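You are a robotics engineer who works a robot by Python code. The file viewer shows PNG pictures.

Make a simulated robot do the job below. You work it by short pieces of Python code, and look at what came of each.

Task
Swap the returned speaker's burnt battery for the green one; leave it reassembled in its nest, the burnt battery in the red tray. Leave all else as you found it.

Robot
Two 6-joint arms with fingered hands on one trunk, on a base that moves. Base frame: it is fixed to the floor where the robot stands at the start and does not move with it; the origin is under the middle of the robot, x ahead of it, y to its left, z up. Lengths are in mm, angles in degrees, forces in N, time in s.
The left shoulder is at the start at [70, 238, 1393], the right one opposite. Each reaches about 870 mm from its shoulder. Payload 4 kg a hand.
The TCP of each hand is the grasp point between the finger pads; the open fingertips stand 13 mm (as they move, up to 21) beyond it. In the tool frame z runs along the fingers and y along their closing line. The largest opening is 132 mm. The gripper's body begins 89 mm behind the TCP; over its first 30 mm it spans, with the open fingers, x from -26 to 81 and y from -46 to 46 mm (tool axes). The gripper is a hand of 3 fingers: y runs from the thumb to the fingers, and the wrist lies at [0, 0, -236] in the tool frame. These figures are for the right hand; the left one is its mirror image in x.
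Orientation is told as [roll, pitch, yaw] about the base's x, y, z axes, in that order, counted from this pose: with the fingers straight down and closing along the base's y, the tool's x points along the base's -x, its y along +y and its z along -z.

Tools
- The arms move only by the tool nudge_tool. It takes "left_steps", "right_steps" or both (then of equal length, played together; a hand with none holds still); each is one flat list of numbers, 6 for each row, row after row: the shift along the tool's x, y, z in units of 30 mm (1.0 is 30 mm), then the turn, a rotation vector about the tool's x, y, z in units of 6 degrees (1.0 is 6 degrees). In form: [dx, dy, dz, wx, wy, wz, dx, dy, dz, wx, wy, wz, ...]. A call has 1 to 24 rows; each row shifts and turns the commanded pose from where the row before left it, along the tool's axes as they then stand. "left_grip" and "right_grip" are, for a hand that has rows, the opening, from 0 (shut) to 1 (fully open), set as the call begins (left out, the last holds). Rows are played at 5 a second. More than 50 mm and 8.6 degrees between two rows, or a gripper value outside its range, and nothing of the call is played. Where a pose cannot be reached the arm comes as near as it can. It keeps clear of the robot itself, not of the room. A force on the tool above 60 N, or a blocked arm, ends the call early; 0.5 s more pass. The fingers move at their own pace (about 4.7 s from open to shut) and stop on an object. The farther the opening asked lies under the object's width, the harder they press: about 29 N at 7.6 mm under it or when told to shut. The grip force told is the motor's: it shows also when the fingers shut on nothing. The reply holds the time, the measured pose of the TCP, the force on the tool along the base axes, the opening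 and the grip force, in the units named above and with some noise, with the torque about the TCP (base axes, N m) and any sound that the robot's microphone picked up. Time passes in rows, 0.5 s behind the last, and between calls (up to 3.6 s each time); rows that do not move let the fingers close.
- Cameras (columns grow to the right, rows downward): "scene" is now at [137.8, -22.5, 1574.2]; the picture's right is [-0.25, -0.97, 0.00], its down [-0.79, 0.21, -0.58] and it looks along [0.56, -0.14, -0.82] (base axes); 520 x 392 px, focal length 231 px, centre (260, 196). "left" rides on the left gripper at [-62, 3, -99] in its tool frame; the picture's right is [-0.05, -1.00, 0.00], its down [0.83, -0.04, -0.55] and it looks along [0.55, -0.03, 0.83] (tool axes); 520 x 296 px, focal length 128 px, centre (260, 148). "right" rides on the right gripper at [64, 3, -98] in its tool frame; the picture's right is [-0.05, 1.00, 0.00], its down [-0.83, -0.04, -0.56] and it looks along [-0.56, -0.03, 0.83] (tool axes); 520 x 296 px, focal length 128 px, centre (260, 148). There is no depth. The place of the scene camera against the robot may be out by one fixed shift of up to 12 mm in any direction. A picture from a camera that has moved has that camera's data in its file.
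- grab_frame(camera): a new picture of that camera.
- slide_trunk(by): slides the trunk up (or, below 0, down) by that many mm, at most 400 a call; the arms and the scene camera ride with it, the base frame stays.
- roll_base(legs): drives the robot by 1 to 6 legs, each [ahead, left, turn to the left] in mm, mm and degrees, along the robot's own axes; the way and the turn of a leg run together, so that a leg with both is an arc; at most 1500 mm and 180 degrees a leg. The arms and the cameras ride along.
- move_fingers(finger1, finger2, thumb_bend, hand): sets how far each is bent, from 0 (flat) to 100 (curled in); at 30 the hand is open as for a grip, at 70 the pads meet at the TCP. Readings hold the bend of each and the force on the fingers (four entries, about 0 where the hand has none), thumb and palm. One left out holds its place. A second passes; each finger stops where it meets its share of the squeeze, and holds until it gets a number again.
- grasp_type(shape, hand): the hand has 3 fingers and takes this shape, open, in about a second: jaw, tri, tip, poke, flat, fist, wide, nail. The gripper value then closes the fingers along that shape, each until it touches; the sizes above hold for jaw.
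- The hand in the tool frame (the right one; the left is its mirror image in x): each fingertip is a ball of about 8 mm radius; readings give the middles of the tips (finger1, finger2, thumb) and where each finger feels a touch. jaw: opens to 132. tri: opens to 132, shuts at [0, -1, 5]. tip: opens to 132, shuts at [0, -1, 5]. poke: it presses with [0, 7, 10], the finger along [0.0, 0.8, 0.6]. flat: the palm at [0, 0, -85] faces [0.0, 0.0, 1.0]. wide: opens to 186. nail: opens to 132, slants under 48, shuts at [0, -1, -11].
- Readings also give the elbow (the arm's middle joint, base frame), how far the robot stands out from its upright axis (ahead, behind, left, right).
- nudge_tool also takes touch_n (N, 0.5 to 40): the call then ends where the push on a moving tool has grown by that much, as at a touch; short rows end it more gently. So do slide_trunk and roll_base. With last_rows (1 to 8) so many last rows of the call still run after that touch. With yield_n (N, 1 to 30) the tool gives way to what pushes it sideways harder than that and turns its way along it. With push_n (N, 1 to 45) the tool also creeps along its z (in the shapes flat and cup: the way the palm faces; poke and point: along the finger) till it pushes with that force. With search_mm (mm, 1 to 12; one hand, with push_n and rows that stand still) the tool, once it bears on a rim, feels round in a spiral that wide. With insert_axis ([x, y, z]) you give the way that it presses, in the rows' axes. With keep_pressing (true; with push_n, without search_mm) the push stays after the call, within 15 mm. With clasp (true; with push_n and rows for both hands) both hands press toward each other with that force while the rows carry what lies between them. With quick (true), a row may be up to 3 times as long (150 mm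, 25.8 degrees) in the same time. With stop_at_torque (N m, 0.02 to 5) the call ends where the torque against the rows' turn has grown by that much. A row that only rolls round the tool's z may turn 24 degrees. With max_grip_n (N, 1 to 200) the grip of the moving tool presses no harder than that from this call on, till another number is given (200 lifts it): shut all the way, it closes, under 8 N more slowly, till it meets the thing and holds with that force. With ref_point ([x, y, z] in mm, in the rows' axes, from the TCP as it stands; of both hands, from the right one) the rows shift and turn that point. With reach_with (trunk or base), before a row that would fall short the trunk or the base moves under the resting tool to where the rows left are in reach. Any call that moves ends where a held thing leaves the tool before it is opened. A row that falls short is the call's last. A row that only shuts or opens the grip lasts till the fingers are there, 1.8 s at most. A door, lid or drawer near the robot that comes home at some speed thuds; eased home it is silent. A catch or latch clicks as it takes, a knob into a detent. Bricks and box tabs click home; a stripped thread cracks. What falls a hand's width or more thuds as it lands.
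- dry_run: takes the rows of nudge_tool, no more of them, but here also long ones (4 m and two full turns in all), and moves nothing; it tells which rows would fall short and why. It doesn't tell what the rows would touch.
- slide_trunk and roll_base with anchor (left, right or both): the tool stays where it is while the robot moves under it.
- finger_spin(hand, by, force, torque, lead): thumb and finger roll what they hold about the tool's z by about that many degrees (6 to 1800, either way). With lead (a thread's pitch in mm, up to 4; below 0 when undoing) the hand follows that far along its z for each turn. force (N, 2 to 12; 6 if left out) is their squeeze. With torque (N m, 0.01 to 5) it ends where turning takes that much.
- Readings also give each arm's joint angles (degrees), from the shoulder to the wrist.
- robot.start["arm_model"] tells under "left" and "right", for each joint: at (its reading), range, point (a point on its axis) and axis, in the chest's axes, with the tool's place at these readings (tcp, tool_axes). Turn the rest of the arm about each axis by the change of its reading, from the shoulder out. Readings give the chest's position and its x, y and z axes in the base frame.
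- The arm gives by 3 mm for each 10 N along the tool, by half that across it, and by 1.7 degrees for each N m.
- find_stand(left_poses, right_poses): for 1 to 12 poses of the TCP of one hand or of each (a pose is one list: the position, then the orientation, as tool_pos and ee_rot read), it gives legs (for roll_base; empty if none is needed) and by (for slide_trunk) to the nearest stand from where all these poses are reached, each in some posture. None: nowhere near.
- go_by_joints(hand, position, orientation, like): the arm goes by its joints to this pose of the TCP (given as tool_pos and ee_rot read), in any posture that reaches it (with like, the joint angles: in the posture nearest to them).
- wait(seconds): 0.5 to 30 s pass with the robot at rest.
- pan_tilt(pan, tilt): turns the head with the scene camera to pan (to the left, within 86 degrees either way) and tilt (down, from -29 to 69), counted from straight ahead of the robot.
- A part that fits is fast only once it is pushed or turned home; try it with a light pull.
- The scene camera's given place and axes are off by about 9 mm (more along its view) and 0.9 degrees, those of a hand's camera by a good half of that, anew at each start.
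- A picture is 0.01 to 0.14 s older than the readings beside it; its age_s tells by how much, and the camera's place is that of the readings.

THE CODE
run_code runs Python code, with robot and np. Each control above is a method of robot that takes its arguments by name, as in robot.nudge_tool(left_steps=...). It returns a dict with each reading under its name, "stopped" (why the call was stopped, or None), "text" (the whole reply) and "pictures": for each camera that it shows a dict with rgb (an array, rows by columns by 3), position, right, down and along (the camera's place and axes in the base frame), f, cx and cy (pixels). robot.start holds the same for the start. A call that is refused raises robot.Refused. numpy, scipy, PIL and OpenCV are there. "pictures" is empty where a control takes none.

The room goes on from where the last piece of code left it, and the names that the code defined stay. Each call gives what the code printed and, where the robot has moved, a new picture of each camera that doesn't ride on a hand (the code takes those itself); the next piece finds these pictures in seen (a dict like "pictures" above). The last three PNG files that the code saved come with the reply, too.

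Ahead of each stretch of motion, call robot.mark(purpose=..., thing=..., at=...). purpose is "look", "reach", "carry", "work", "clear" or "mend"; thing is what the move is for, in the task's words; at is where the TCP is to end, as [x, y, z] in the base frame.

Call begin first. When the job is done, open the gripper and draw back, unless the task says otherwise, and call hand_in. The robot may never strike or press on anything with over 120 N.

Request:
begin()

```text
The code runs in /workdir/runs/start0.
time: 0.0
left_tool_pos: [612.7, 97.8, 998.6]
left_ee_rot: [0.0, 0.1, 0.0]
left_contact_force: [0.5, 0.4, -0.3]
left_torque: [-0.01, 0.03, -0.01]
left_finger_gap: 131.7
left_grip_force: 0.1
left_shape: jaw
left_bend: [30.0, 30.0, 30.0]
left_finger forces: [0.0, 0.1, 0.0, 0.0, 0.0, 0.0]
left_fingertips: [[-11.0, 74.3, 4.8], [11.5, 73.8, 5.1], [0.6, -74.4, 3.9]]
left_joint angles: [42.8, -16.1, 0.0, 60.4, -12.1, -104.0, 98.2]
left_elbow: [301.3, 149.5, 1189.5]
right_tool_pos: [375.9, -244.7, 937.7]
right_ee_rot: [0.0, 0.1, 0.0]
right_contact_force: [-0.5, 0.0, 1.1]
right_torque: [0.0, -0.02, -0.01]
right_finger_gap: 131.8
right_grip_force: 0.1
right_shape: jaw
right_bend: [30.0, 30.0, 30.0]
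right_finger forces: [0.0, 0.1, 0.2, 0.1, 0.0, 0.1]
right_fingertips: [[12.1, 74.4, 5.4], [-12.0, 74.1, 3.9], [0.3, -75.2, 4.6]]
right_joint angles: [-4.6, 2.1, 0.0, 119.2, 2.3, -114.5, -88.9]
right_elbow: [72.2, -250.4, 1069.5]
trunk travel left (down, up): [-839.0, 101.0]
robot x, y, heading: [-0.1, -0.0, -0.1]
stands out: [700.0, 235.0, 305.0, 331.0]
chest position: [2.7, -1.6, 1393.0]
chest axes: [[1.0, 0.0, -0.0025], [0.0, 1.0, 0.0005], [0.0025, -0.0005, 1.0]]
head pan, tilt: [-14.5, 54.7]
at 0 s; pictures: scene
```

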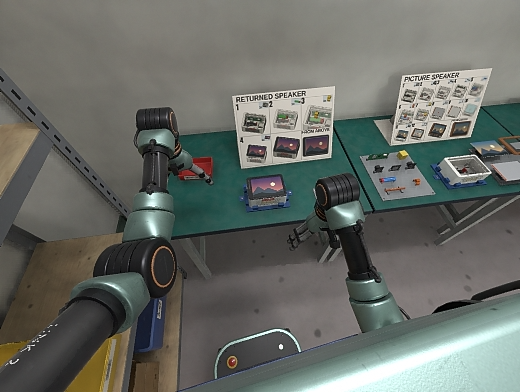

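```python
from PIL import Image
import cv2, json
print({k:v for k,v in robot.start.items() if k not in ('pictures','text')})
def save(p,name,scale=2,crop=None):
    a=np.asarray(p['rgb']).astype(np.uint8)
    if crop: a=a[crop[1]:crop[3],crop[0]:crop[2]]
    Image.fromarray(a).resize((int(a.shape[1]*scale),int(a.shape[0]*scale)),Image.BICUBIC).save(name)
P={}
for c in ('scene','left','right'):
    r=robot.grab_frame(camera=c)
    P[c]=r['pictures'][c]
    print(c,{k:v for k,v in P[c].items() if k!='rgb'})
save(P['scene'],'s.png',5,(160,70,360,230))
save(P['left'],'l.png',2)
save(P['right'],'r.png',2)
```

```text
{'stopped': None, 'time': 0.0, 'left_tool_pos': [612.7, 97.8, 998.6], 'left_ee_rot': [0.0, 0.1, 0.0], 'left_contact_force': [0.5, 0.4, -0.3], 'left_torque': [-0.01, 0.03, -0.01], 'left_finger_gap': 131.7, 'left_grip_force': 0.1, 'left_shape': 'jaw', 'left_bend': [30.0, 30.0, 30.0], 'left_finger forces': [0.0, 0.1, 0.0, 0.0, 0.0, 0.0], 'left_fingertips': [[-11.0, 74.3, 4.8], [11.5, 73.8, 5.1], [0.6, -74.4, 3.9]], 'left_joint angles': [42.8, -16.1, 0.0, 60.4, -12.1, -104.0, 98.2], 'left_elbow': [301.3, 149.5, 1189.5], 'right_tool_pos': [375.9, -244.7, 937.7], 'right_ee_rot': [0.0, 0.1, 0.0], 'right_contact_force': [-0.5, 0.0, 1.1], 'right_torque': [0.0, -0.02, -0.01], 'right_finger_gap': 131.8, 'right_grip_force': 0.1, 'right_shape': 'jaw', 'right_bend': [30.0, 30.0, 30.0], 'right_finger forces': [0.0, 0.1, 0.2, 0.1, 0.0, 0.1], 'right_fingertips': [[12.1, 74.4, 5.4], [-12.0, 74.1, 3.9], [0.3, -75.2, 4.6]], 'right_joint angles': [-4.6, 2.1, 0.0, 119.2, 2.3, -114.5, -88.9], 'right_elbow': [72.2, -250.4, 1069.5], 'trunk travel left (down, up)': [-839.0, 101.0], 'robot x, y, heading': [-0.1, -0.0, -0.1], 'stands out': [700.0, 235.0, 305.0, 331.0], 'chest position': [2.7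, -1.6, 1393.0], 'chest axes': [[1.0, 0.0, -0.0025], [0.0, 1.0, 0.0005], [0.0025, -0.0005, 1.0]], 'head pan, tilt': [-14.5, 54.7], 'arm_model': {'left': {'at': [42.82, -16.14, 0.0, 60.43, -12.15, -104.01, 98.16], 'range': [[-66.0, 170.0], [-23.0, 147.0], [0.0, 0.0], [2.0, 144.0], [-164.0, 164.0], [-115.0, 115.0], [-172.0, 172.0]], 'point': [[66.6, 168.5, 0.5], [66.6, 238.3, 0.5], [129.5, 211.6, -67.1], [298.3, 149.1, -204.4], [401.4, 128.1, -207.9], [607.3, 98.7, -155.2], [607.5, 98.6, -210.2]], 'axis': [[0.0, -1.0, 0.0005], [0.7318, 0.0003, 0.6815], [0.0, 0.0, 0.0], [-0.1894, -0.9605, 0.2038], [-0.9596, 0.1371, -0.2458], [-0.1414, -0.99, -0.0001], [-0.0038, 0.0004, 1.0]], 'slides': [False, False, False, False, False, False, False], 'tcp': [608.2, 98.6, -391.6], 'tool_axes': [[-1.0, -0.0006, -0.0038], [-0.0006, 1.0, -0.0004], [0.0038, -0.0004, -1.0]]}, 'right': {'at': [-4.62, 2.07, 0.0, 119.19, 2.26, -114.46, -88.9], 'range': [[-66.0, 170.0], [-23.0, 147.0], [0.0, 0.0], [2.0, 144.0], [-164.0, 164.0], [-115.0, 115.0], [-172.0, 172.0]], 'point': [[66.6, -167.2, 0.7], [66.6, -237.0, 0.7], [59.1, -240.5, -95.1], [71.4, -248.7, -321.0], [175.6, -247.9, -306.0], [370.5, -244.1, -216.4], [370.7, -244.1, -271.4]], 'axis': [[0.0, -1.0, 0.0005], [-0.9969, 0.0, 0.0781], [0.0, 0.0, 0.0], [0.0028, -0.9993, 0.0364], [0.9084, 0.0178, 0.4176], [0.0193, -0.9998, 0.0006], [0.0039, -0.0005, -1.0]], 'slides': [False, False, False, False, False, False, False], 'tcp': [371.4, -244.2, -452.7], 'tool_axes': [[-1.0, -0.0001, -0.0039], [-0.0001, 1.0, -0.0005], [0.0039, -0.0005, -1.0]]}}}
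scene {'position': array([ 137.8,  -22.5, 1574.2]), 'right': array([-2.512e-01, -9.679e-01,  2.000e-04]), 'down': array([-0.7918,  0.2054, -0.5752]), 'along': array([ 0.5567, -0.1446, -0.818 ]), 'f': 231.4, 'cx': 260.0, 'cy': 196.0, 'age_s': 0.015}
left {'position': array([ 675.1,  101.4, 1097.7]), 'right': array([ 0.0526, -0.9986, -0.0012]), 'down': array([-0.8302, -0.0444,  0.5558]), 'along': array([-0.555 , -0.0281, -0.8313]), 'f': 127.5, 'cx': 260.0, 'cy': 148.0, 'age_s': 0.032}
right {'position': array([ 312.1, -240.5, 1036.5]), 'right': array([ 5.110e-02,  9.987e-01, -4.000e-04]), 'down': array([ 0.8312, -0.0423,  0.5545]), 'along': array([ 0.5537, -0.0287, -0.8322]), 'f': 127.5, 'cx': 260.0, 'cy': 148.0, 'age_s': 0.024}
at 0 s; pictures: s.png, l.png, r.png
```

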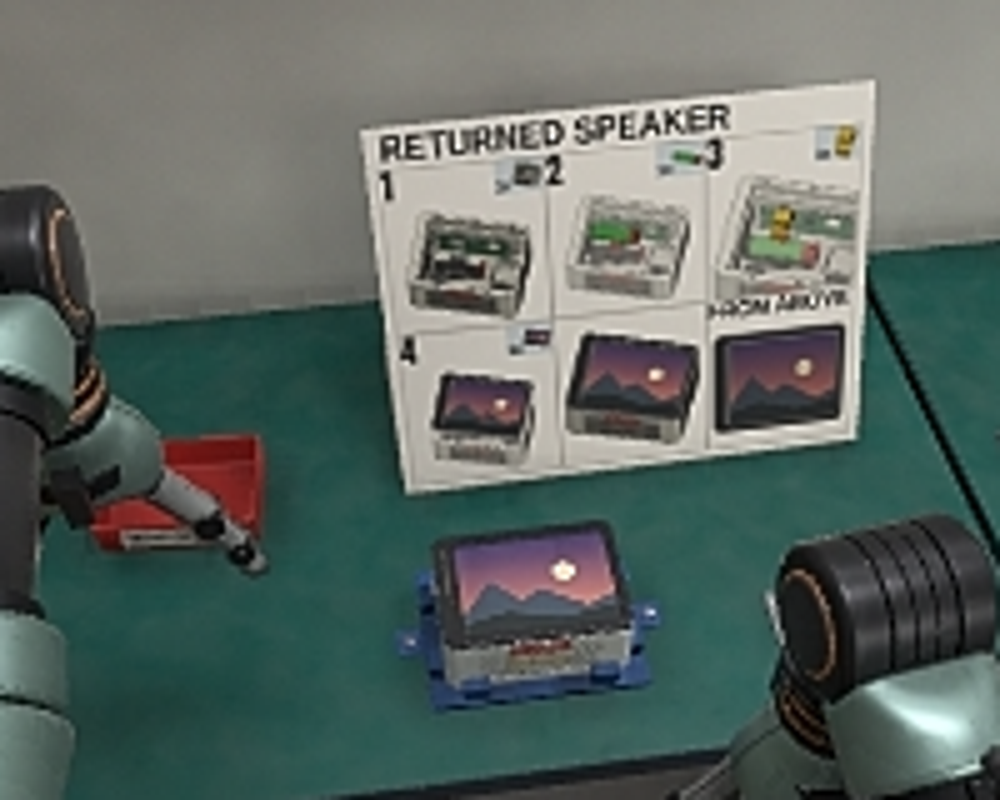

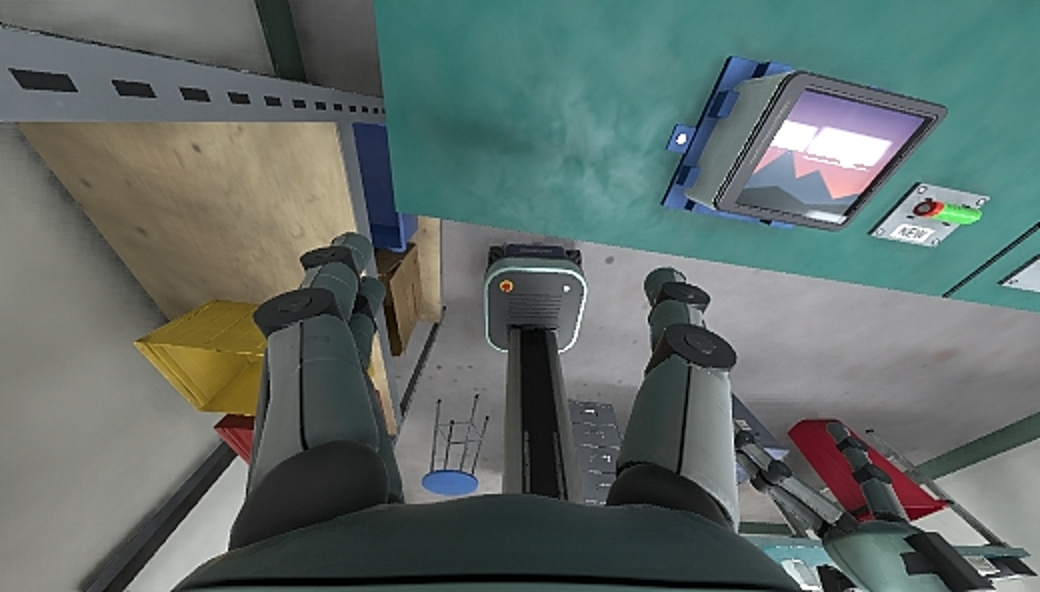

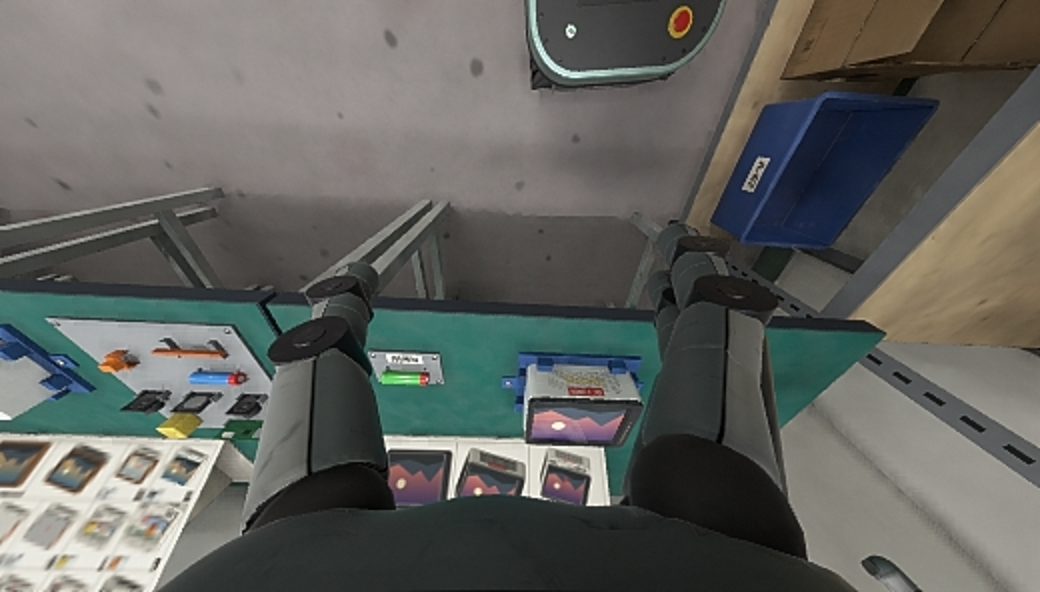

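```python
def grab(c,n=6):
    fr=[robot.grab_frame(camera=c)['pictures'][c] for _ in range(n)]
    p=dict(fr[-1]); p['rgb']=np.mean([np.asarray(f['rgb'],float) for f in fr],0).clip(0,255)
    for k in ('position','right','down','along'):
        p[k]=np.mean([np.asarray(f[k],float) for f in fr],0)
    return p
def save(p,name,scale=2,crop=None,grid=0,rot=False,gamma=1.0):
    a=np.asarray(p['rgb'],float)
    if gamma!=1: a=255*(a/255)**gamma
    a=a.round().astype(np.uint8)
    if crop is None: crop=(0,0,a.shape[1],a.shape[0])
    a=a[crop[1]:crop[3],crop[0]:crop[2]]
    im=np.array(Image.fromarray(a).resize((int(a.shape[1]*scale),int(a.shape[0]*scale)),Image.LANCZOS))
    if grid:
        for u in range((crop[0]//grid+1)*grid,crop[2],grid):
            x=int((u-crop[0])*scale); cv2.line(im,(x,0),(x,8),(255,255,0),1); cv2.putText(im,str(u),(x-12,22),0,0.4,(255,255,0),1)
        for v in range((crop[1]//grid+1)*grid,crop[3],grid):
            y=int((v-crop[1])*scale); cv2.line(im,(0,y),(8,y),(255,255,0),1); cv2.putText(im,str(v),(10,y+4),0,0.4,(255,255,0),1)
    if rot: im=im[::-1,::-1]
    Image.fromarray(np.ascontiguousarray(im)).save(name)
S0=grab('scene',10);L0=grab('left',8);R0=grab('right',8)
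save(S0,'s.png',10,(228,82,340,172))
save(L0,'l.png',6,(320,15,510,135),grid=10)
save(R0,'r.png',7,(175,160,335,260),grid=10)
```

```text
at 0 s; pictures: s.png, l.png, r.png
```

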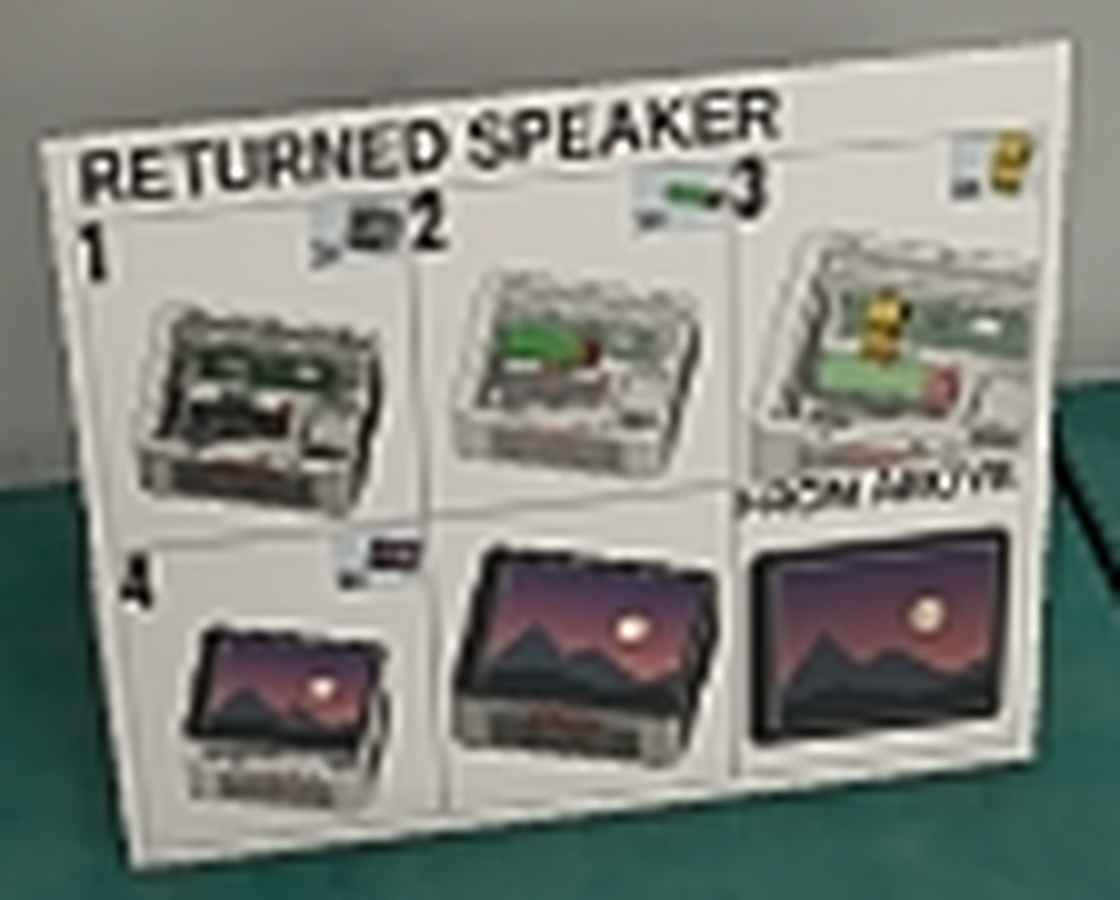

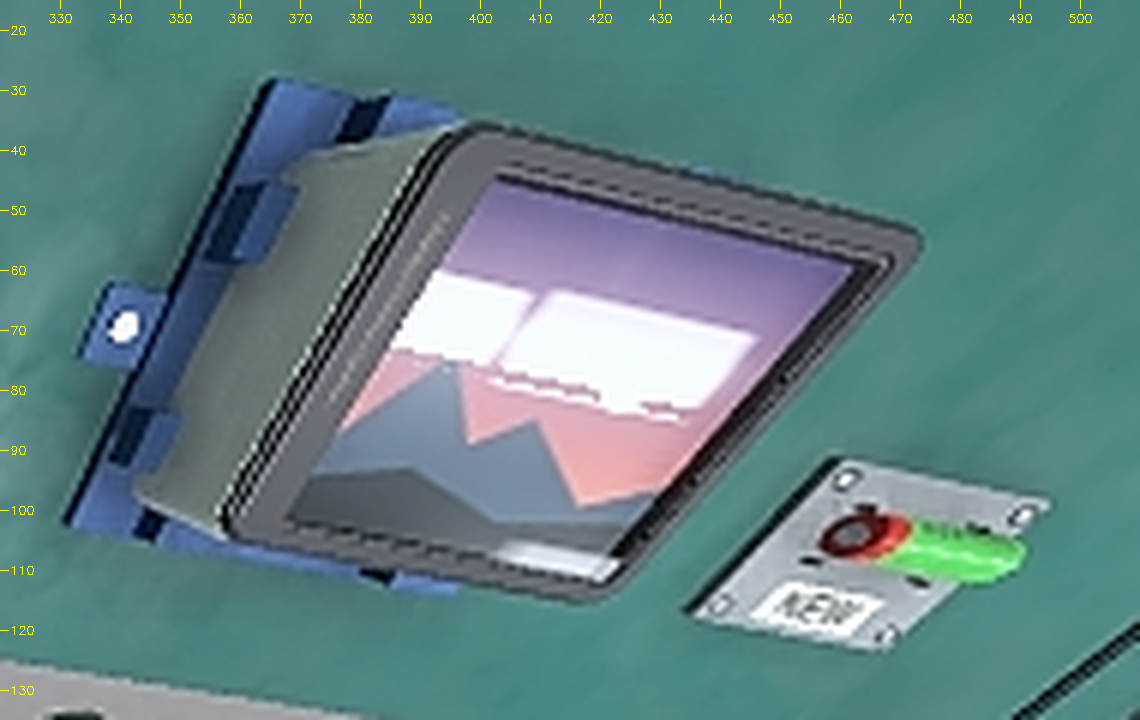

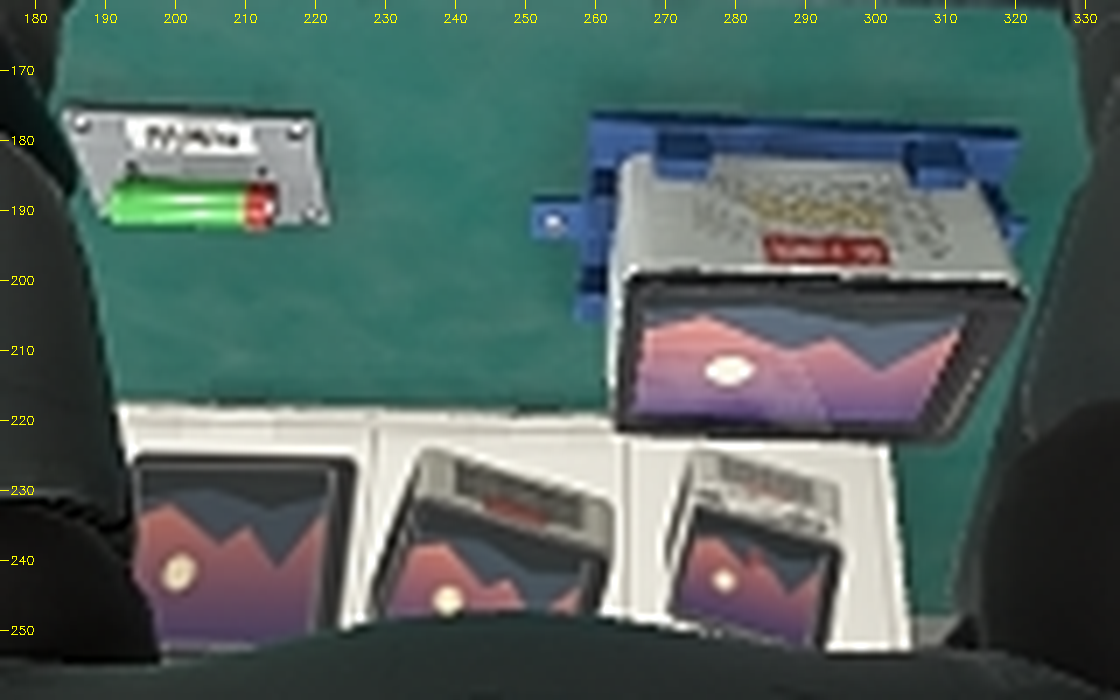

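```python
save(S0,'s.png',14,(232,163,302,218),grid=5)
save(S0,'s2.png',6,(120,120,300,250),grid=10)
save(S0,'s3.png',6,(350,60,520,215),grid=10)
```

```text
at 0 s; pictures: s.png, s2.png, s3.png
```

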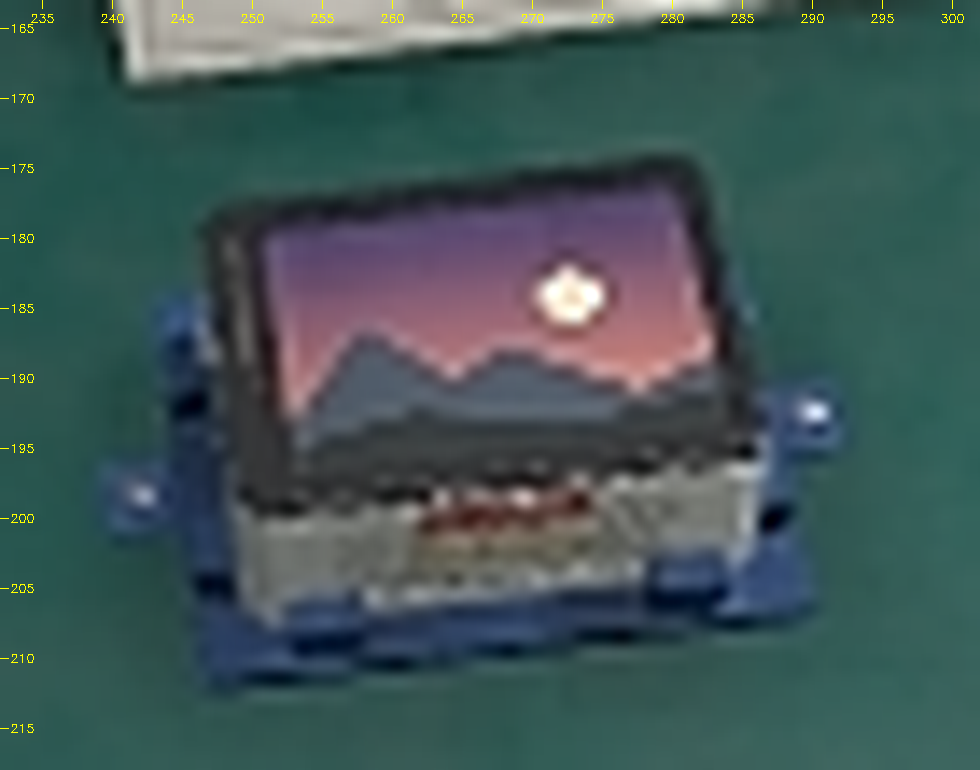

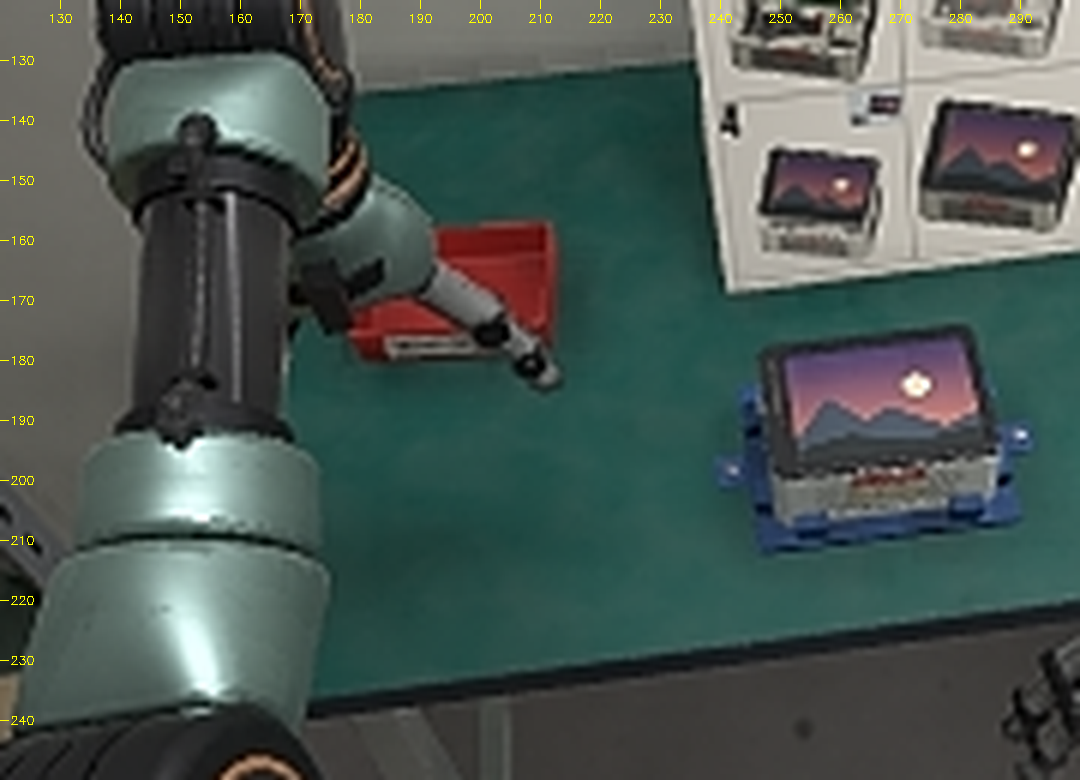

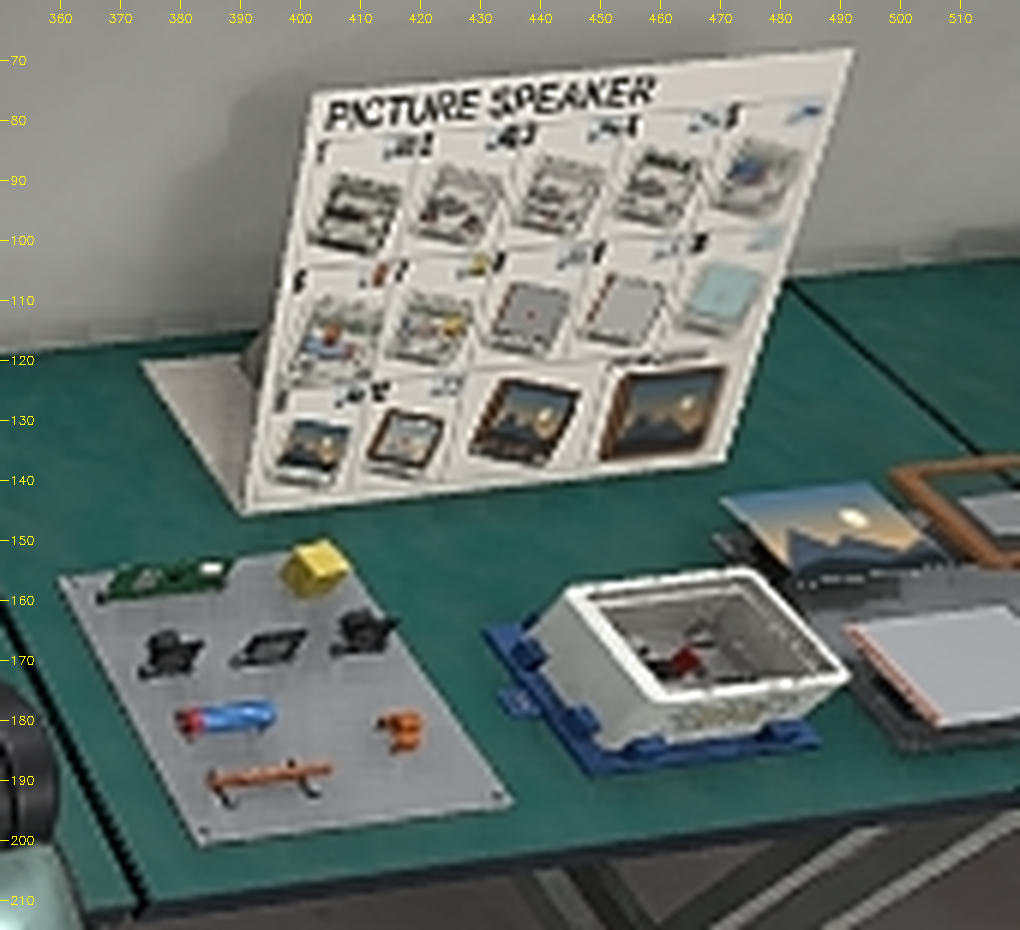

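```python
np.set_printoptions(precision=1,suppress=True)
def ray(p,u,v):
    d=p['along']+p['right']*(u-p['cx'])/p['f']+p['down']*(v-p['cy'])/p['f']
    return np.asarray(p['position'],float),d/np.linalg.norm(d)
def proj(p,X):
    d=np.asarray(X,float)-p['position']; z=d@p['along']
    return np.stack([p['cx']+p['f']*(d@p['right'])/z,p['cy']+p['f']*(d@p['down'])/z],-1)
def onz(p,u,v,z):
    o,d=ray(p,u,v); return o+d*(z-o[2])/d[2]
def tri(*obs):
    A=np.zeros((3,3));b=np.zeros(3)
    for p,u,v in obs:
        o,d=ray(p,u,v);M=np.eye(3)-np.outer(d,d);A+=M;b+=M@o
    X=np.linalg.solve(A,b)
    return X,[ (proj(p,X)-[u,v]).round(1) for p,u,v in obs]
pts={'screwL':[(S0,242.2,198.3),(L0,340.7,69.3)],
'screwR':[(S0,290.1,192.4),(R0,254,191.6)],
'FL':[(S0,246.3,177.7),(L0,397,34),(R0,312,223.5)],
'FR':[(S0,281.7,174),(L0,476,53.5),(R0,262.7,221.7)],
'NL':[(S0,249,199),(L0,356,104.5),(R0,322,202)],
'NR':[(S0,286.3,195),(L0,419,116.5),(R0,264.3,199.7)],
'peak':[(S0,258,186.7),(L0,395.5,74),(R0,301.2,212.7)],
'nestNL':[(S0,246.3,211.8),(L0,331.5,102.5),(R0,320.5,178.7)],
'nestNR':[(S0,290.3,206.8),(L0,395.5,114.3),(R0,259.5,176.7)],
'plNL':[(L0,440,116),(R0,217.3,178.5)],
'plNR':[(L0,467.5,121.2),(R0,186.7,177.6)],
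'plFL':[(L0,461,94.7),(R0,219.5,190.4)],
'bat+':[(L0,462.5,104.3),(R0,214.3,189.4)],
'boardBL':[(S0,241,169),(R0,301.5,222)],
'boardBR':[(S0,331.6,157.8),(R0,190,217.5)],
}
for k,v in pts.items():
    print(k,*tri(*v))
    if len(v)==3: print('   LR only',*tri(*v[1:]))
```

```text
screwL [677.7 -80.  779.7] [array([-1.6,  2. ]), array([ 5.7, -2.6])]
screwR [ 665.9 -285.8  770.2] [array([-1.6,  1.3]), array([-2.2,  1.5])]
FL [ 725.9 -109.5  844.1] [array([-2. ,  2.6]), array([ 7.4, -3.5]), array([-1.7,  1.1])]
   LR only [ 722.5 -103.8  841.9] [array([ 0.8, -0.5]), array([ 0.1, -0.2])]
FR [ 711.3 -257.1  841. ] [array([-1.6,  2.4]), array([ 9.9, -3.8]), array([-1.4,  0.7])]
   LR only [ 707.  -251.7  839.4] [array([ 2.5, -0.6]), array([ 0.3, -0.7])]
NL [621.1 -98.4 842.5] [array([-1.7,  3. ]), array([ 5.4, -1.9]), array([-0.7,  1.6])]
   LR only [617.3 -94.4 838.9] [array([ 1.3, -0.5]), array([ 0.6, -0.6])]
NR [ 604.5 -244.9  840.2] [array([-0.9,  2.8]), array([ 7., -2.]), array([-0.1,  1. ])]
   LR only [ 599.7 -242.3  837.5] [array([ 2.7, -0.3]), array([ 0.8, -1.2])]
peak [ 674.7 -146.1  838.1] [array([-1.9,  2.5]), array([ 6., -2.]), array([-1.6,  1.1])]
   LR only [ 671.7 -140.9  835.9] [array([ 0.9, -0.3]), array([ 0.2, -0.3])]
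nestNL [606.7 -81.7 779.3] [array([-1.6,  2.8]), array([ 2.9, -0.9]), array([-1.,  2.])]
   LR only [603.3 -77.8 775. ] [array([-0., -0.]), array([-0.,  0.])]
nestNR [ 587.  -259.4  777.9] [array([-1.5,  2.5]), array([ 4.2, -1.1]), array([-1.1,  1.1])]
   LR only [ 583.6 -255.   775.5] [array([ 0.9, -0.2]), array([ 0.3, -0.4])]
plNL [ 585. -378.  774.] [array([ 1.8, -0.1]), array([ 0.6, -0.8])]
plNR [ 575.1 -464.3  774.6] [array([ 2.6, -0. ]), array([ 0.9, -1. ])]
plFL [ 637.9 -383.6  774.4] [array([ 2.1, -0.3]), array([ 0.5, -0.7])]
bat+ [ 618.7 -391.9  785.2] [array([ 2.3, -0.2]), array([ 0.7, -0.9])]
boardBL [ 834.5 -110.9  787.2] [array([-0.9,  1. ]), array([-1.1,  1.1])]
boardBR [ 826.7 -559.2  758. ] [array([-0.6,  0. ]), array([-0.8,  0. ])]
at 0 s; pictures: none, as the robot has not moved
```

```python
from scipy.spatial.transform import Rotation as Rot
from scipy.optimize import least_squares
for n,(u,v,z) in dict(edge1=(172,236,772),edge2=(300,220,772),edge3=(365,211,772),trayNL=(177,176,800),trayNR=(212,173,800),trayFR=(212,157,800),trayNLb=(180,180.5,772),boardBL=(241,169,772),boardBR=(331.6,157.8,772)).items():
    print(n,onz(S0,u,v,z))
print('estop',tri((S0,232,362),(L0,253,143),(R0,340.5,10.5)))
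print('basefrontR',tri((S0,288,329),(R0,268,42)))
print('shelf corner',onz(R0,417,158,772), 'table corner',onz(R0,443,166,772),onz(L0,198,106,772))
R0m=np.diag([-1.,1,-1])
def rotm(rpy): return Rot.from_euler('xyz',rpy,degrees=True).as_matrix()@R0m
def rpy(R): return Rot.from_matrix(R@R0m.T).as_euler('xyz',degrees=True)
AM=robot.start['arm_model']
def fk(h,q,full=False):
    m=AM[h];R=np.eye(3);t=np.zeros(3);pts=[]
    for i in range(7):
        a=np.array(m['axis'][i]);p=np.array(m['point'][i]);pts.append(R@p+t)
        if np.linalg.norm(a)<.5: continue
        Ri=Rot.from_rotvec(a/np.linalg.norm(a)*np.radians(q[i]-m['at'][i])).as_matrix()
        t=R@(p-Ri@p)+t;R=R@Ri
    P=R@np.array(m['tcp'])+t;Rt=R@np.array(m['tool_axes']).T
    return (P,Rt,pts) if full else (P,Rt)
def ik(h,P,Rt,chest,head=0,q0=None):
    Rc=Rot.from_euler('z',head,degrees=True).as_matrix()
    Pl=Rc.T@(np.array(P,float)-chest);Rl=Rc.T@Rt
    m=AM[h];idx=[0,1,3,4,5,6];rg=np.array(m['range'])[idx]
    if q0 is None:q0=[30,0,0,70,0,-100,0]
    def f(x):
        q=np.zeros(7);q[idx]=x;p,r=fk(h,q)
        return np.r_[p-Pl,300*Rot.from_matrix(r@Rl.T).as_rotvec()]
    s=least_squares(f,np.clip(np.array(q0,float)[idx],rg[:,0]+.1,rg[:,1]-.1),bounds=(rg[:,0],rg[:,1]))
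    q=np.zeros(7);q[idx]=s.x
    return q,round(float(np.linalg.norm(s.fun)),1)
for chest,hd in [((170,-110,1293),-6.5),((190,-110,1260),-6.5),((200,-60,1293),-6.5),((200,-150,1293),-6.5)]:
    chest=np.array(chest,float);print(chest)
    for h,P,y,q7 in [('left',(661,-173,840),-96.5,0),('left',(661,-173,940),-96.5,0),('left',(660,50,780),-96.5,0),('left',(800,100,830),-96.5,0),('right',(650,-150,795),-96.5,0),('right',(650,-150,930),-96.5,0),('right',(650,-150,795),83.5,-170),('right',(617,-425,785),-96.5,0),('right',(617,-425,785),83.5,170),('right',(617,-425,785),83.5,-170),('right',(800,100,830),-96.5,0)]:
        print('  ',h,P,y,*ik(h,P,rotm([0,0,y]),chest,hd,[30,0,0,70,0,-100,q7]))
```

```text
edge1 [588.4 203.9 772. ]
edge2 [ 531.9 -288.1  772. ]
edge3 [ 504.9 -557.6  772. ]
trayNL [858.5 163.7 800. ]
trayNR [837.4  13.9 800. ]
trayFR [934.7   0.6 800. ]
trayNLb [854.6 158.9 772. ]
boardBL [ 853.3 -117.7  772. ]
boardBR [ 814.3 -552.9  772. ]
estop (array([150.4, 117.4, 248. ]), [array([-2. ,  2.8]), array([1.6, 0.2]), array([-0.4,  3. ])])
basefrontR (array([ 223.9, -195.5,  189.2]), [array([-0.1, -0. ]), array([-0.1, -0.1])])
shelf corner [540.6 160.9 772. ] table corner [573.1 249.9 772. ] [576.4 253.1 772. ]
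[ 170. -110. 1293.]
   left (661, -173, 840) -96.5 [  28.2  -23.     0.    67.3  -13.7 -100.9    9.8] 63.8
   left (661, -173, 940) -96.5 [  34.6  -23.     0.    75.3  -11.3 -115.     9.6] 82.5
   left (660, 50, 780) -96.5 [  10.2   -3.9    0.    90.9   -4.  -101.2   -0.1] 0.0
   left (800, 100, 830) -96.5 [ 37.6   4.7   0.   58.9   3.7 -96.7  -2.5] 0.0
   right (650, -150, 795) -96.5 [ 25.3 -23.    0.   62.6 -14.3 -93.4  10.5] 62.3
   right (650, -150, 930) -96.5 [  32.   -23.     0.    77.3  -10.7 -115.     9.1] 91.1
   right (650, -150, 795) 83.5 [  25.3  -23.     0.    62.6  -14.3  -93.4 -169.5] 62.3
   right (617, -425, 785) -96.5 [  12.3    4.1    0.    89.     4.1 -101.4   -0.1] 0.0
   right (617, -425, 785) 83.5 [  13.1    3.4    0.    87.8    2.  -101.5  172. ] 40.6
   right (617, -425, 785) 83.5 [  11.     5.4    0.    91.3    7.1 -101.8 -172. ] 40.9
   right (800, 100, 830) -96.5 [ 62.1 -23.    0.    5.5  13.3 -61.8  14.3] 212.9
[ 190. -110. 1260.]
   left (661, -173, 840) -96.5 [  26.4  -23.     0.    76.1  -12.5 -108.4    7.9] 81.4
   left (661, -173, 940) -96.5 [  34.4  -23.     0.    77.5  -10.1 -115.     9.5] 106.2
   left (660, 50, 780) -96.5 [   7.6   -5.1    0.   100.1   -5.3 -107.8   -0.9] 0.0
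   left (800, 100, 830) -96.5 [  33.9    5.     0.    71.1    4.3 -105.2   -1.7] 0.0
   right (650, -150, 795) -96.5 [  22.   -23.     0.    73.6  -13.2 -101.4    7.7] 78.6
   right (650, -150, 930) -96.5 [  30.5  -23.     0.    81.5  -10.1 -115.     8.2] 111.6
   right (650, -150, 795) 83.5 [  22.2  -23.     0.    73.3  -13.2 -101.4 -172. ] 78.7
   right (617, -425, 785) -96.5 [   9.7    5.2    0.    98.3    5.4 -108.1    0.8] 0.0
   right (617, -425, 785) 83.5 [  10.2    1.6    0.    98.1   -1.7 -108.8  172. ] 41.6
   right (617, -425, 785) 83.5 [   8.3    8.4    0.   100.7   11.5 -108.2 -172. ] 33.3
   right (800, 100, 830) -96.5 [ 65.3 -23.    0.    4.5  15.1 -66.1  15.1] 212.4
[ 200.  -60. 1293.]
   left (661, -173, 840) -96.5 [ 32.  -23.    0.   58.2  -8.4 -98.4  12.9] 106.0
   left (661, -173, 940) -96.5 [  37.2  -23.     0.    69.4   -5.3 -115.    13.4] 125.5
   left (660, 50, 780) -96.5 [   5.9  -13.7    0.    94.7  -13.9 -100.6   -1.1] 0.0
   left (800, 100, 830) -96.5 [  32.    -1.4    0.    68.4   -1.2 -100.5    0.5] 0.0
   right (650, -150, 795) -96.5 [ 14.3 -23.    0.   80.6 -18.2 -98.1   4.2] 40.6
   right (650, -150, 930) -96.5 [  20.9  -23.     0.    93.3  -16.  -115.     1.7] 74.0
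   right (650, -150, 795) 83.5 [  16.5  -23.     0.    77.   -18.3  -97.8 -172. ] 43.8
   right (617, -425, 785) -96.5 [   8.    13.6    0.    93.    13.7 -101.     0.7] 0.0
   right (617, -425, 785) 83.5 [  11.    12.4    0.    88.2   11.4 -101.   172. ] 42.0
   right (617, -425, 785) 83.5 [   5.2   15.9    0.    97.3   17.5 -100.9 -172. ] 34.1
   right (800, 100, 830) -96.5 [ 62.5 -23.    0.    4.5   9.6 -64.3  16.4] 171.0
[ 200. -150. 1293.]
   left (661, -173, 840) -96.5 [  17.8  -23.     0.    83.8  -16.5 -105.6    3.9] 56.8
   left (661, -173, 940) -96.5 [  23.1  -23.     0.    90.9  -15.  -115.     3. ] 82.3
   left (660, 50, 780) -96.5 [   4.1    2.4    0.    98.5    2.4 -102.7    0.4] 0.0
   left (800, 100, 830) -96.5 [  30.5    9.8    0.    69.9    8.6 -100.7   -3.4] 0.0
   right (650, -150, 795) -96.5 [ 24.  -23.    0.   61.8 -10.6 -93.3  10.8] 99.0
   right (650, -150, 930) -96.5 [  30.1  -23.     0.    77.5   -6.6 -115.    10.5] 129.8
   right (650, -150, 795) 83.5 [  24.   -23.     0.    61.8  -10.6  -93.3 -169.2] 99.1
   right (617, -425, 785) -96.5 [   6.2   -2.     0.    96.9   -2.1 -103.2   -0.2] 0.0
   right (617, -425, 785) 83.5 [   5.2   -4.9    0.    98.6   -7.4 -103.4  172. ] 38.0
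   right (617, -425, 785) 83.5 [   6.1    0.7    0.    97.4    3.3 -103.6 -172. ] 40.7
   right (800, 100, 830) -96.5 [ 61.  -23.    0.    4.7  17.3 -61.5  12.2] 243.5
at 0 s; pictures: none, as the robot has not moved
```

```python
save(S0,'s.png',3,(0,40,330,392),grid=20)
def margin(h,q):
    rg=np.array(AM[h]['range']);m=np.minimum(q-rg[:,0],rg[:,1]-q);m[2]=99;m[3]=min(m[3],q[3]-20);return m.min()
YAW=-6.5
U=np.array([np.cos(np.radians(YAW)),np.sin(np.radians(YAW)),0]);V=np.array([-U[1],U[0],0]);Z=np.array([0,0,1.])
def Rax(a,deg): return Rot.from_rotvec(np.array(a,float)/np.linalg.norm(a)*np.radians(deg)).as_matrix()
RG=rotm([0,0,-96.5])
def tests():
    T=[('right',(661,-173,838),RG,0),('right',(661,-173,930),RG,0),('right',(728,-415,782),RG,0),('right',(650,-145,795),RG,0),('right',(650,-145,900),RG,0),
    ('right',(617,-425,785),rotm([0,0,83.5]),-160),('right',(617,-425,880),rotm([0,0,83.5]),-160),
    ('left',(668,-112,810),Rax(U,-55)@RG,0)]
    for t in (25,35):
        T.append(('right',(880,55,800),Rax([np.sin(np.radians(45)),-np.cos(np.radians(45)),0],t)@rotm([0,0,-45]),0))
    return T
for chest,hd in [((200,-130,1340),10),((210,-170,1340),15),((220,-210,1340),20),((220,-170,1393),15)]:
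    print(chest,hd)
    for h,P,R,q7 in tests():
        q,e=ik(h,P,R,np.array(chest,float),hd,[30,0,0,70,0,-100,q7]);print('  ',h,P,q,e,round(margin(h,q),1))
```

```text
(200, -130, 1340) 10
   right (661, -173, 838) [   6.5  -20.4    0.    93.9  -20.6 -100.3   15.1] 0.0 2.6
   right (661, -173, 930) [  11.1  -23.     0.   104.6  -24.  -115.    10.7] 8.5 0.0
   right (728, -415, 782) [ 11.4  18.8   0.   77.3  18.4 -89.5  12.4] 0.0 25.5
   right (650, -145, 795) [  5.4 -22.7   0.   85.9 -22.6 -91.7  18.1] 0.0 0.3
   right (650, -145, 900) [  10.   -23.     0.    99.4  -21.3 -110.3   13.5] 25.1 0.0
   right (617, -425, 785) [ -10.5   25.7    0.   100.9   25.2  -89.5 -158.8] 0.0 13.2
   right (617, -425, 880) [ -10.2   36.5    0.   115.5   36.6 -100.6 -148.4] 0.0 14.4
   left (668, -112, 810) [ 26.3 -11.8   0.   44.3  43.4 -85.5 -19.4] 0.0 11.2
   right (880, 55, 800) [ 52.6 -20.8   0.   10.8  -5.6 -38.4 -17.4] 44.1 -9.2
   right (880, 55, 800) [ 50.2 -19.7   0.   10.8   1.3 -28.5 -24.2] 27.0 -9.2
(210, -170, 1340) 15
   right (661, -173, 838) [   4.3  -21.8    0.    96.2  -22.1 -100.1   19.2] 0.0 1.2
   right (661, -173, 930) [   9.3  -23.     0.   106.5  -23.5 -115.    15.1] 15.0 0.0
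   right (728, -415, 782) [  4.7  20.7   0.   85.1  20.7 -90.3  19.8] 0.0 24.7
   right (650, -145, 795) [  4.1 -23.    0.   87.2 -22.5 -91.9  22.6] 4.2 0.0
   right (650, -145, 900) [   8.8  -23.     0.   100.8  -20.8 -110.7   18.2] 30.6 0.0
   right (617, -425, 785) [ -16.7   26.3    0.   106.7   25.1  -88.5 -151.2] 0.0 20.8
   right (617, -425, 880) [ -16.9   39.3    0.   121.6   37.8  -98.2 -138.9] 0.0 16.8
   left (668, -112, 810) [ 29.5 -11.9   0.   39.1  42.4 -87.5 -23.2] 0.0 11.1
   right (880, 55, 800) [ 52.7 -19.8   0.   10.8  -7.3 -38.2 -12. ] 39.3 -9.2
   right (880, 55, 800) [ 50.2 -18.9   0.   10.8  -2.5 -27.8 -17. ] 21.8 -9.2
(220, -210, 1340) 20
   right (661, -173, 838) [  2.8 -23.    0.   97.5 -23.3 -99.8  23.5] 0.3 0.0
   right (661, -173, 930) [   8.2  -23.     0.   107.6  -23.  -115.    19.9] 20.4 0.0
   right (728, -415, 782) [ -1.1  22.2   0.   91.5  22.2 -90.4  27.1] 0.0 24.6
   right (650, -145, 795) [  3.5 -23.    0.   87.6 -22.1 -91.9  27.5] 8.5 0.0
   right (650, -145, 900) [   8.3  -23.     0.   101.3  -20.4 -110.9   23.1] 35.0 0.0
   right (617, -425, 785) [ -21.9   25.5    0.   111.4   23.7  -87.8 -144.5] 0.0 27.2
   right (617, -425, 880) [ -22.5   40.2    0.   126.7   37.   -96.7 -130.6] 0.0 17.3
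   left (668, -112, 810) [ 34.9 -11.9   0.   29.9  41.6 -87.8 -28.1] 0.0 9.9
   right (880, 55, 800) [ 52.9 -18.7   0.   10.8  -9.  -38.1  -6.7] 36.5 -9.2
   right (880, 55, 800) [ 50.3 -18.    0.   10.8  -6.5 -27.4  -9.6] 18.8 -9.2
(220, -170, 1393) 15
   right (661, -173, 838) [  2.3 -19.8   0.   89.2 -19.7 -91.6  21.8] 0.0 3.2
   right (661, -173, 930) [   4.5  -23.     0.   102.7  -22.9 -106.9   16.6] 9.5 0.0
   right (728, -415, 782) [  4.4  18.    0.   76.4  18.2 -81.6  17.3] 0.0 33.4
   right (650, -145, 795) [  3.2 -21.4   0.   78.9 -21.5 -83.   25.6] 0.0 1.6
   right (650, -145, 900) [   4.4  -23.     0.    96.   -20.9 -101.4   19.6] 23.8 0.0
   right (617, -425, 785) [ -16.7   21.4    0.    97.9   20.8  -80.8 -155.6] 0.0 16.4
   right (617, -425, 880) [ -19.2   31.8    0.   115.4   30.   -92.8 -145.4] 0.0 22.2
   left (668, -112, 810) [ 39.6 -10.6   0.   10.7  46.8 -73.8 -36.5] 6.7 -9.3
   right (880, 55, 800) [ 48.1 -19.4   0.   10.8  -8.6 -32.9 -12.3] 59.0 -9.2
   right (880, 55, 800) [ 45.6 -18.4   0.   10.8  -2.8 -22.7 -18.2] 44.3 -9.2
at 0 s; pictures: s.png
```

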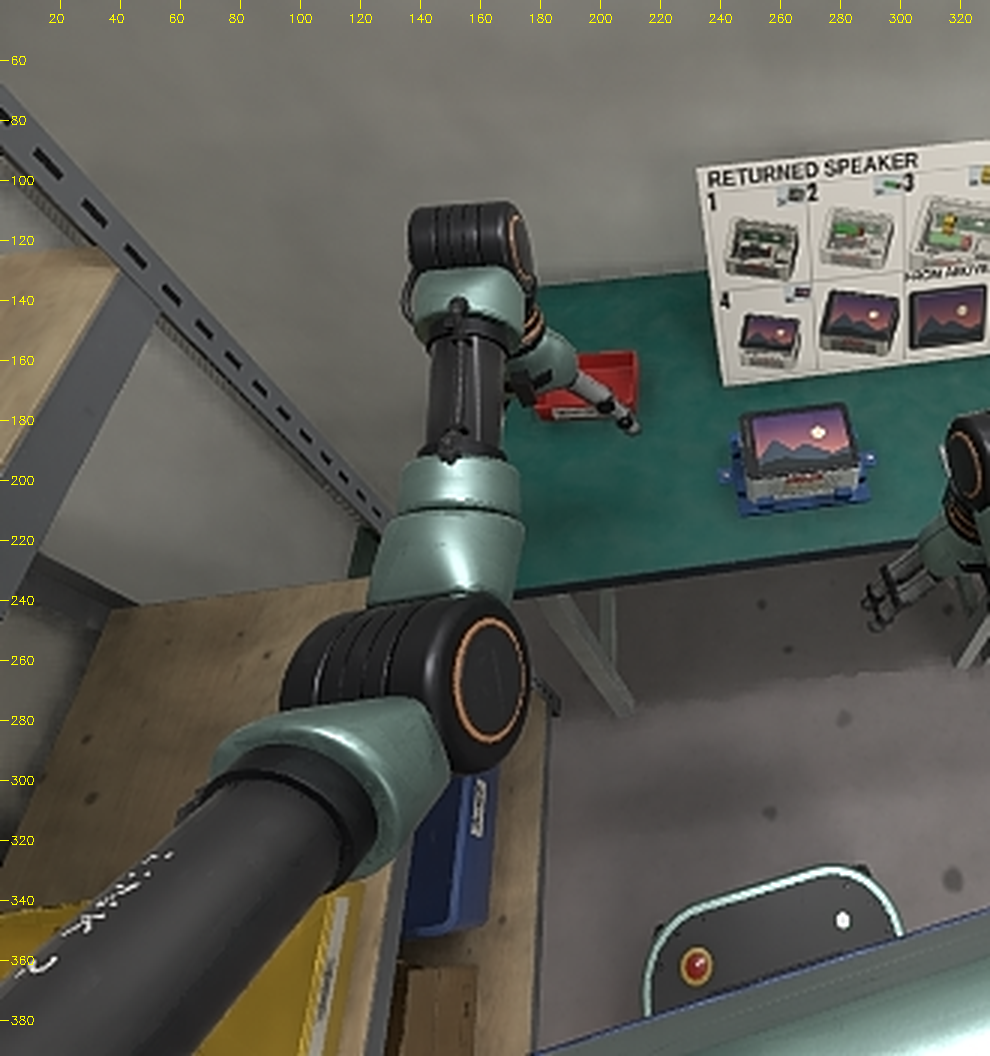

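```python
print(onz(S0,186,278,0),onz(S0,210,278,0),onz(R0,318,107,0))
def az(p,u,v):
    o,d=ray(p,u,v);return o[:2],d[:2]/np.linalg.norm(d[:2])
def x2(a,b):
    t=np.linalg.solve(np.c_[a[1],-b[1]],b[0]-a[0]);return a[0]+t[0]*a[1]
print(x2(az(S0,0,68),az(L0,0,11)),x2(az(S0,0,87),az(L0,0,60)))
def plane(p,a,b):
    o,d1=ray(p,*a);_,d2=ray(p,*b);n=np.cross(d1,d2);n/=np.linalg.norm(n);return n,n@o
def line(pl1,pl2,xs):
    for x in xs: print('  ',np.linalg.solve(np.array([pl1[0],pl2[0],[1,0,0]]),[pl1[1],pl2[1],x]))
print('low shelf');line(plane(S0,(183,280),(178,390)),plane(R0,(347,100),(388,0)),(0,300,600))
print('mid shelf');line(plane(S0,(135,315),(125,390)),plane(R0,(419,158),(520,59)),(0,300,600))
def tests():
    return [('right',(661,-173,838),RG,0),('right',(661,-173,930),RG,0),('right',(728,-415,782),RG,0),('right',(650,-145,795),RG,0),('right',(650,-145,890),RG,0),
    ('right',(617,-425,785),rotm([0,0,83.5]),-160),('right',(617,-425,880),rotm([0,0,83.5]),-160),
    ('left',(668,-112,810),Rax(U,-55)@RG,0)]
res=[]
for hd in (5,10,15):
  for bx in (130,160,190):
    for by in (-60,-90,-120,-150):
      for bz in (1290,1330,1393):
        ms=[]
        for h,P,R,q7 in tests():
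            q,e=ik(h,P,R,np.array((bx,by,bz),float),hd,[20,0,0,80,0,-95,q7]);ms.append(margin(h,q)-e)
            if ms[-1]<0:break
        res.append((min(ms),hd,bx,by,bz,np.array(ms)))
res.sort(key=lambda r:-r[0])
for r in res[:12]:print(r)
```

```text
[686.9 343.7   0. ] [646.8 189.1   0. ] [629.7 209.9   0. ]
[702.2 344.1] [664.4 345.2]
low shelf
   [  0.  406.1 116.1]
   [300.  370.5 124.6]
   [600.  334.9 133. ]
mid shelf
   [  0.  396.5 688.1]
   [300.  376.5 670.5]
   [600.  356.6 652.9]
(np.float64(-0.3999999999999716), 10, 130, -60, 1393, array([18.5,  7.4,  7. , 15.4, 13.5, -0.4]))
(np.float64(-0.6999999999953104), 5, 190, -60, 1393, array([10.4,  6.9, 31. ,  7.8,  3.4, -0.7]))
(np.float64(-0.6999999999999857), 5, 160, -90, 1330, array([ 5.9, -0.7]))
(np.float64(-0.9999999999999964), 10, 130, -150, 1330, array([ 6. ,  1.9, 28.6,  3.8, -1. ]))
(np.float64(-1.1999999999999857), 5, 130, -60, 1330, array([11.9, -1.2]))
(np.float64(-1.4517870561686017), 5, 130, -120, 1393, array([ 6.7,  3.4, -1.5]))
(np.float64(-2.1999999999999966), 10, 160, -150, 1330, array([ 3.4, -2.2]))
(np.float64(-2.1999999999999966), 10, 160, -150, 1393, array([ 6.1,  2.1, 32.8,  4.4, -2.2]))
(np.float64(-2.3999999999999964), 5, 130, -150, 1290, array([-2.4]))
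(np.float64(-3.1999999999999718), 5, 160, -90, 1393, array([ 8.2,  4.8, 20.5,  6.2,  1.8, -3.2]))
(np.float64(-3.7999999999999963), 5, 190, -120, 1330, array([-3.8]))
(np.float64(-3.8999999999999964), 5, 190, -150, 1393, array([-3.9]))
at 0 s; pictures: none, as the robot has not moved
```

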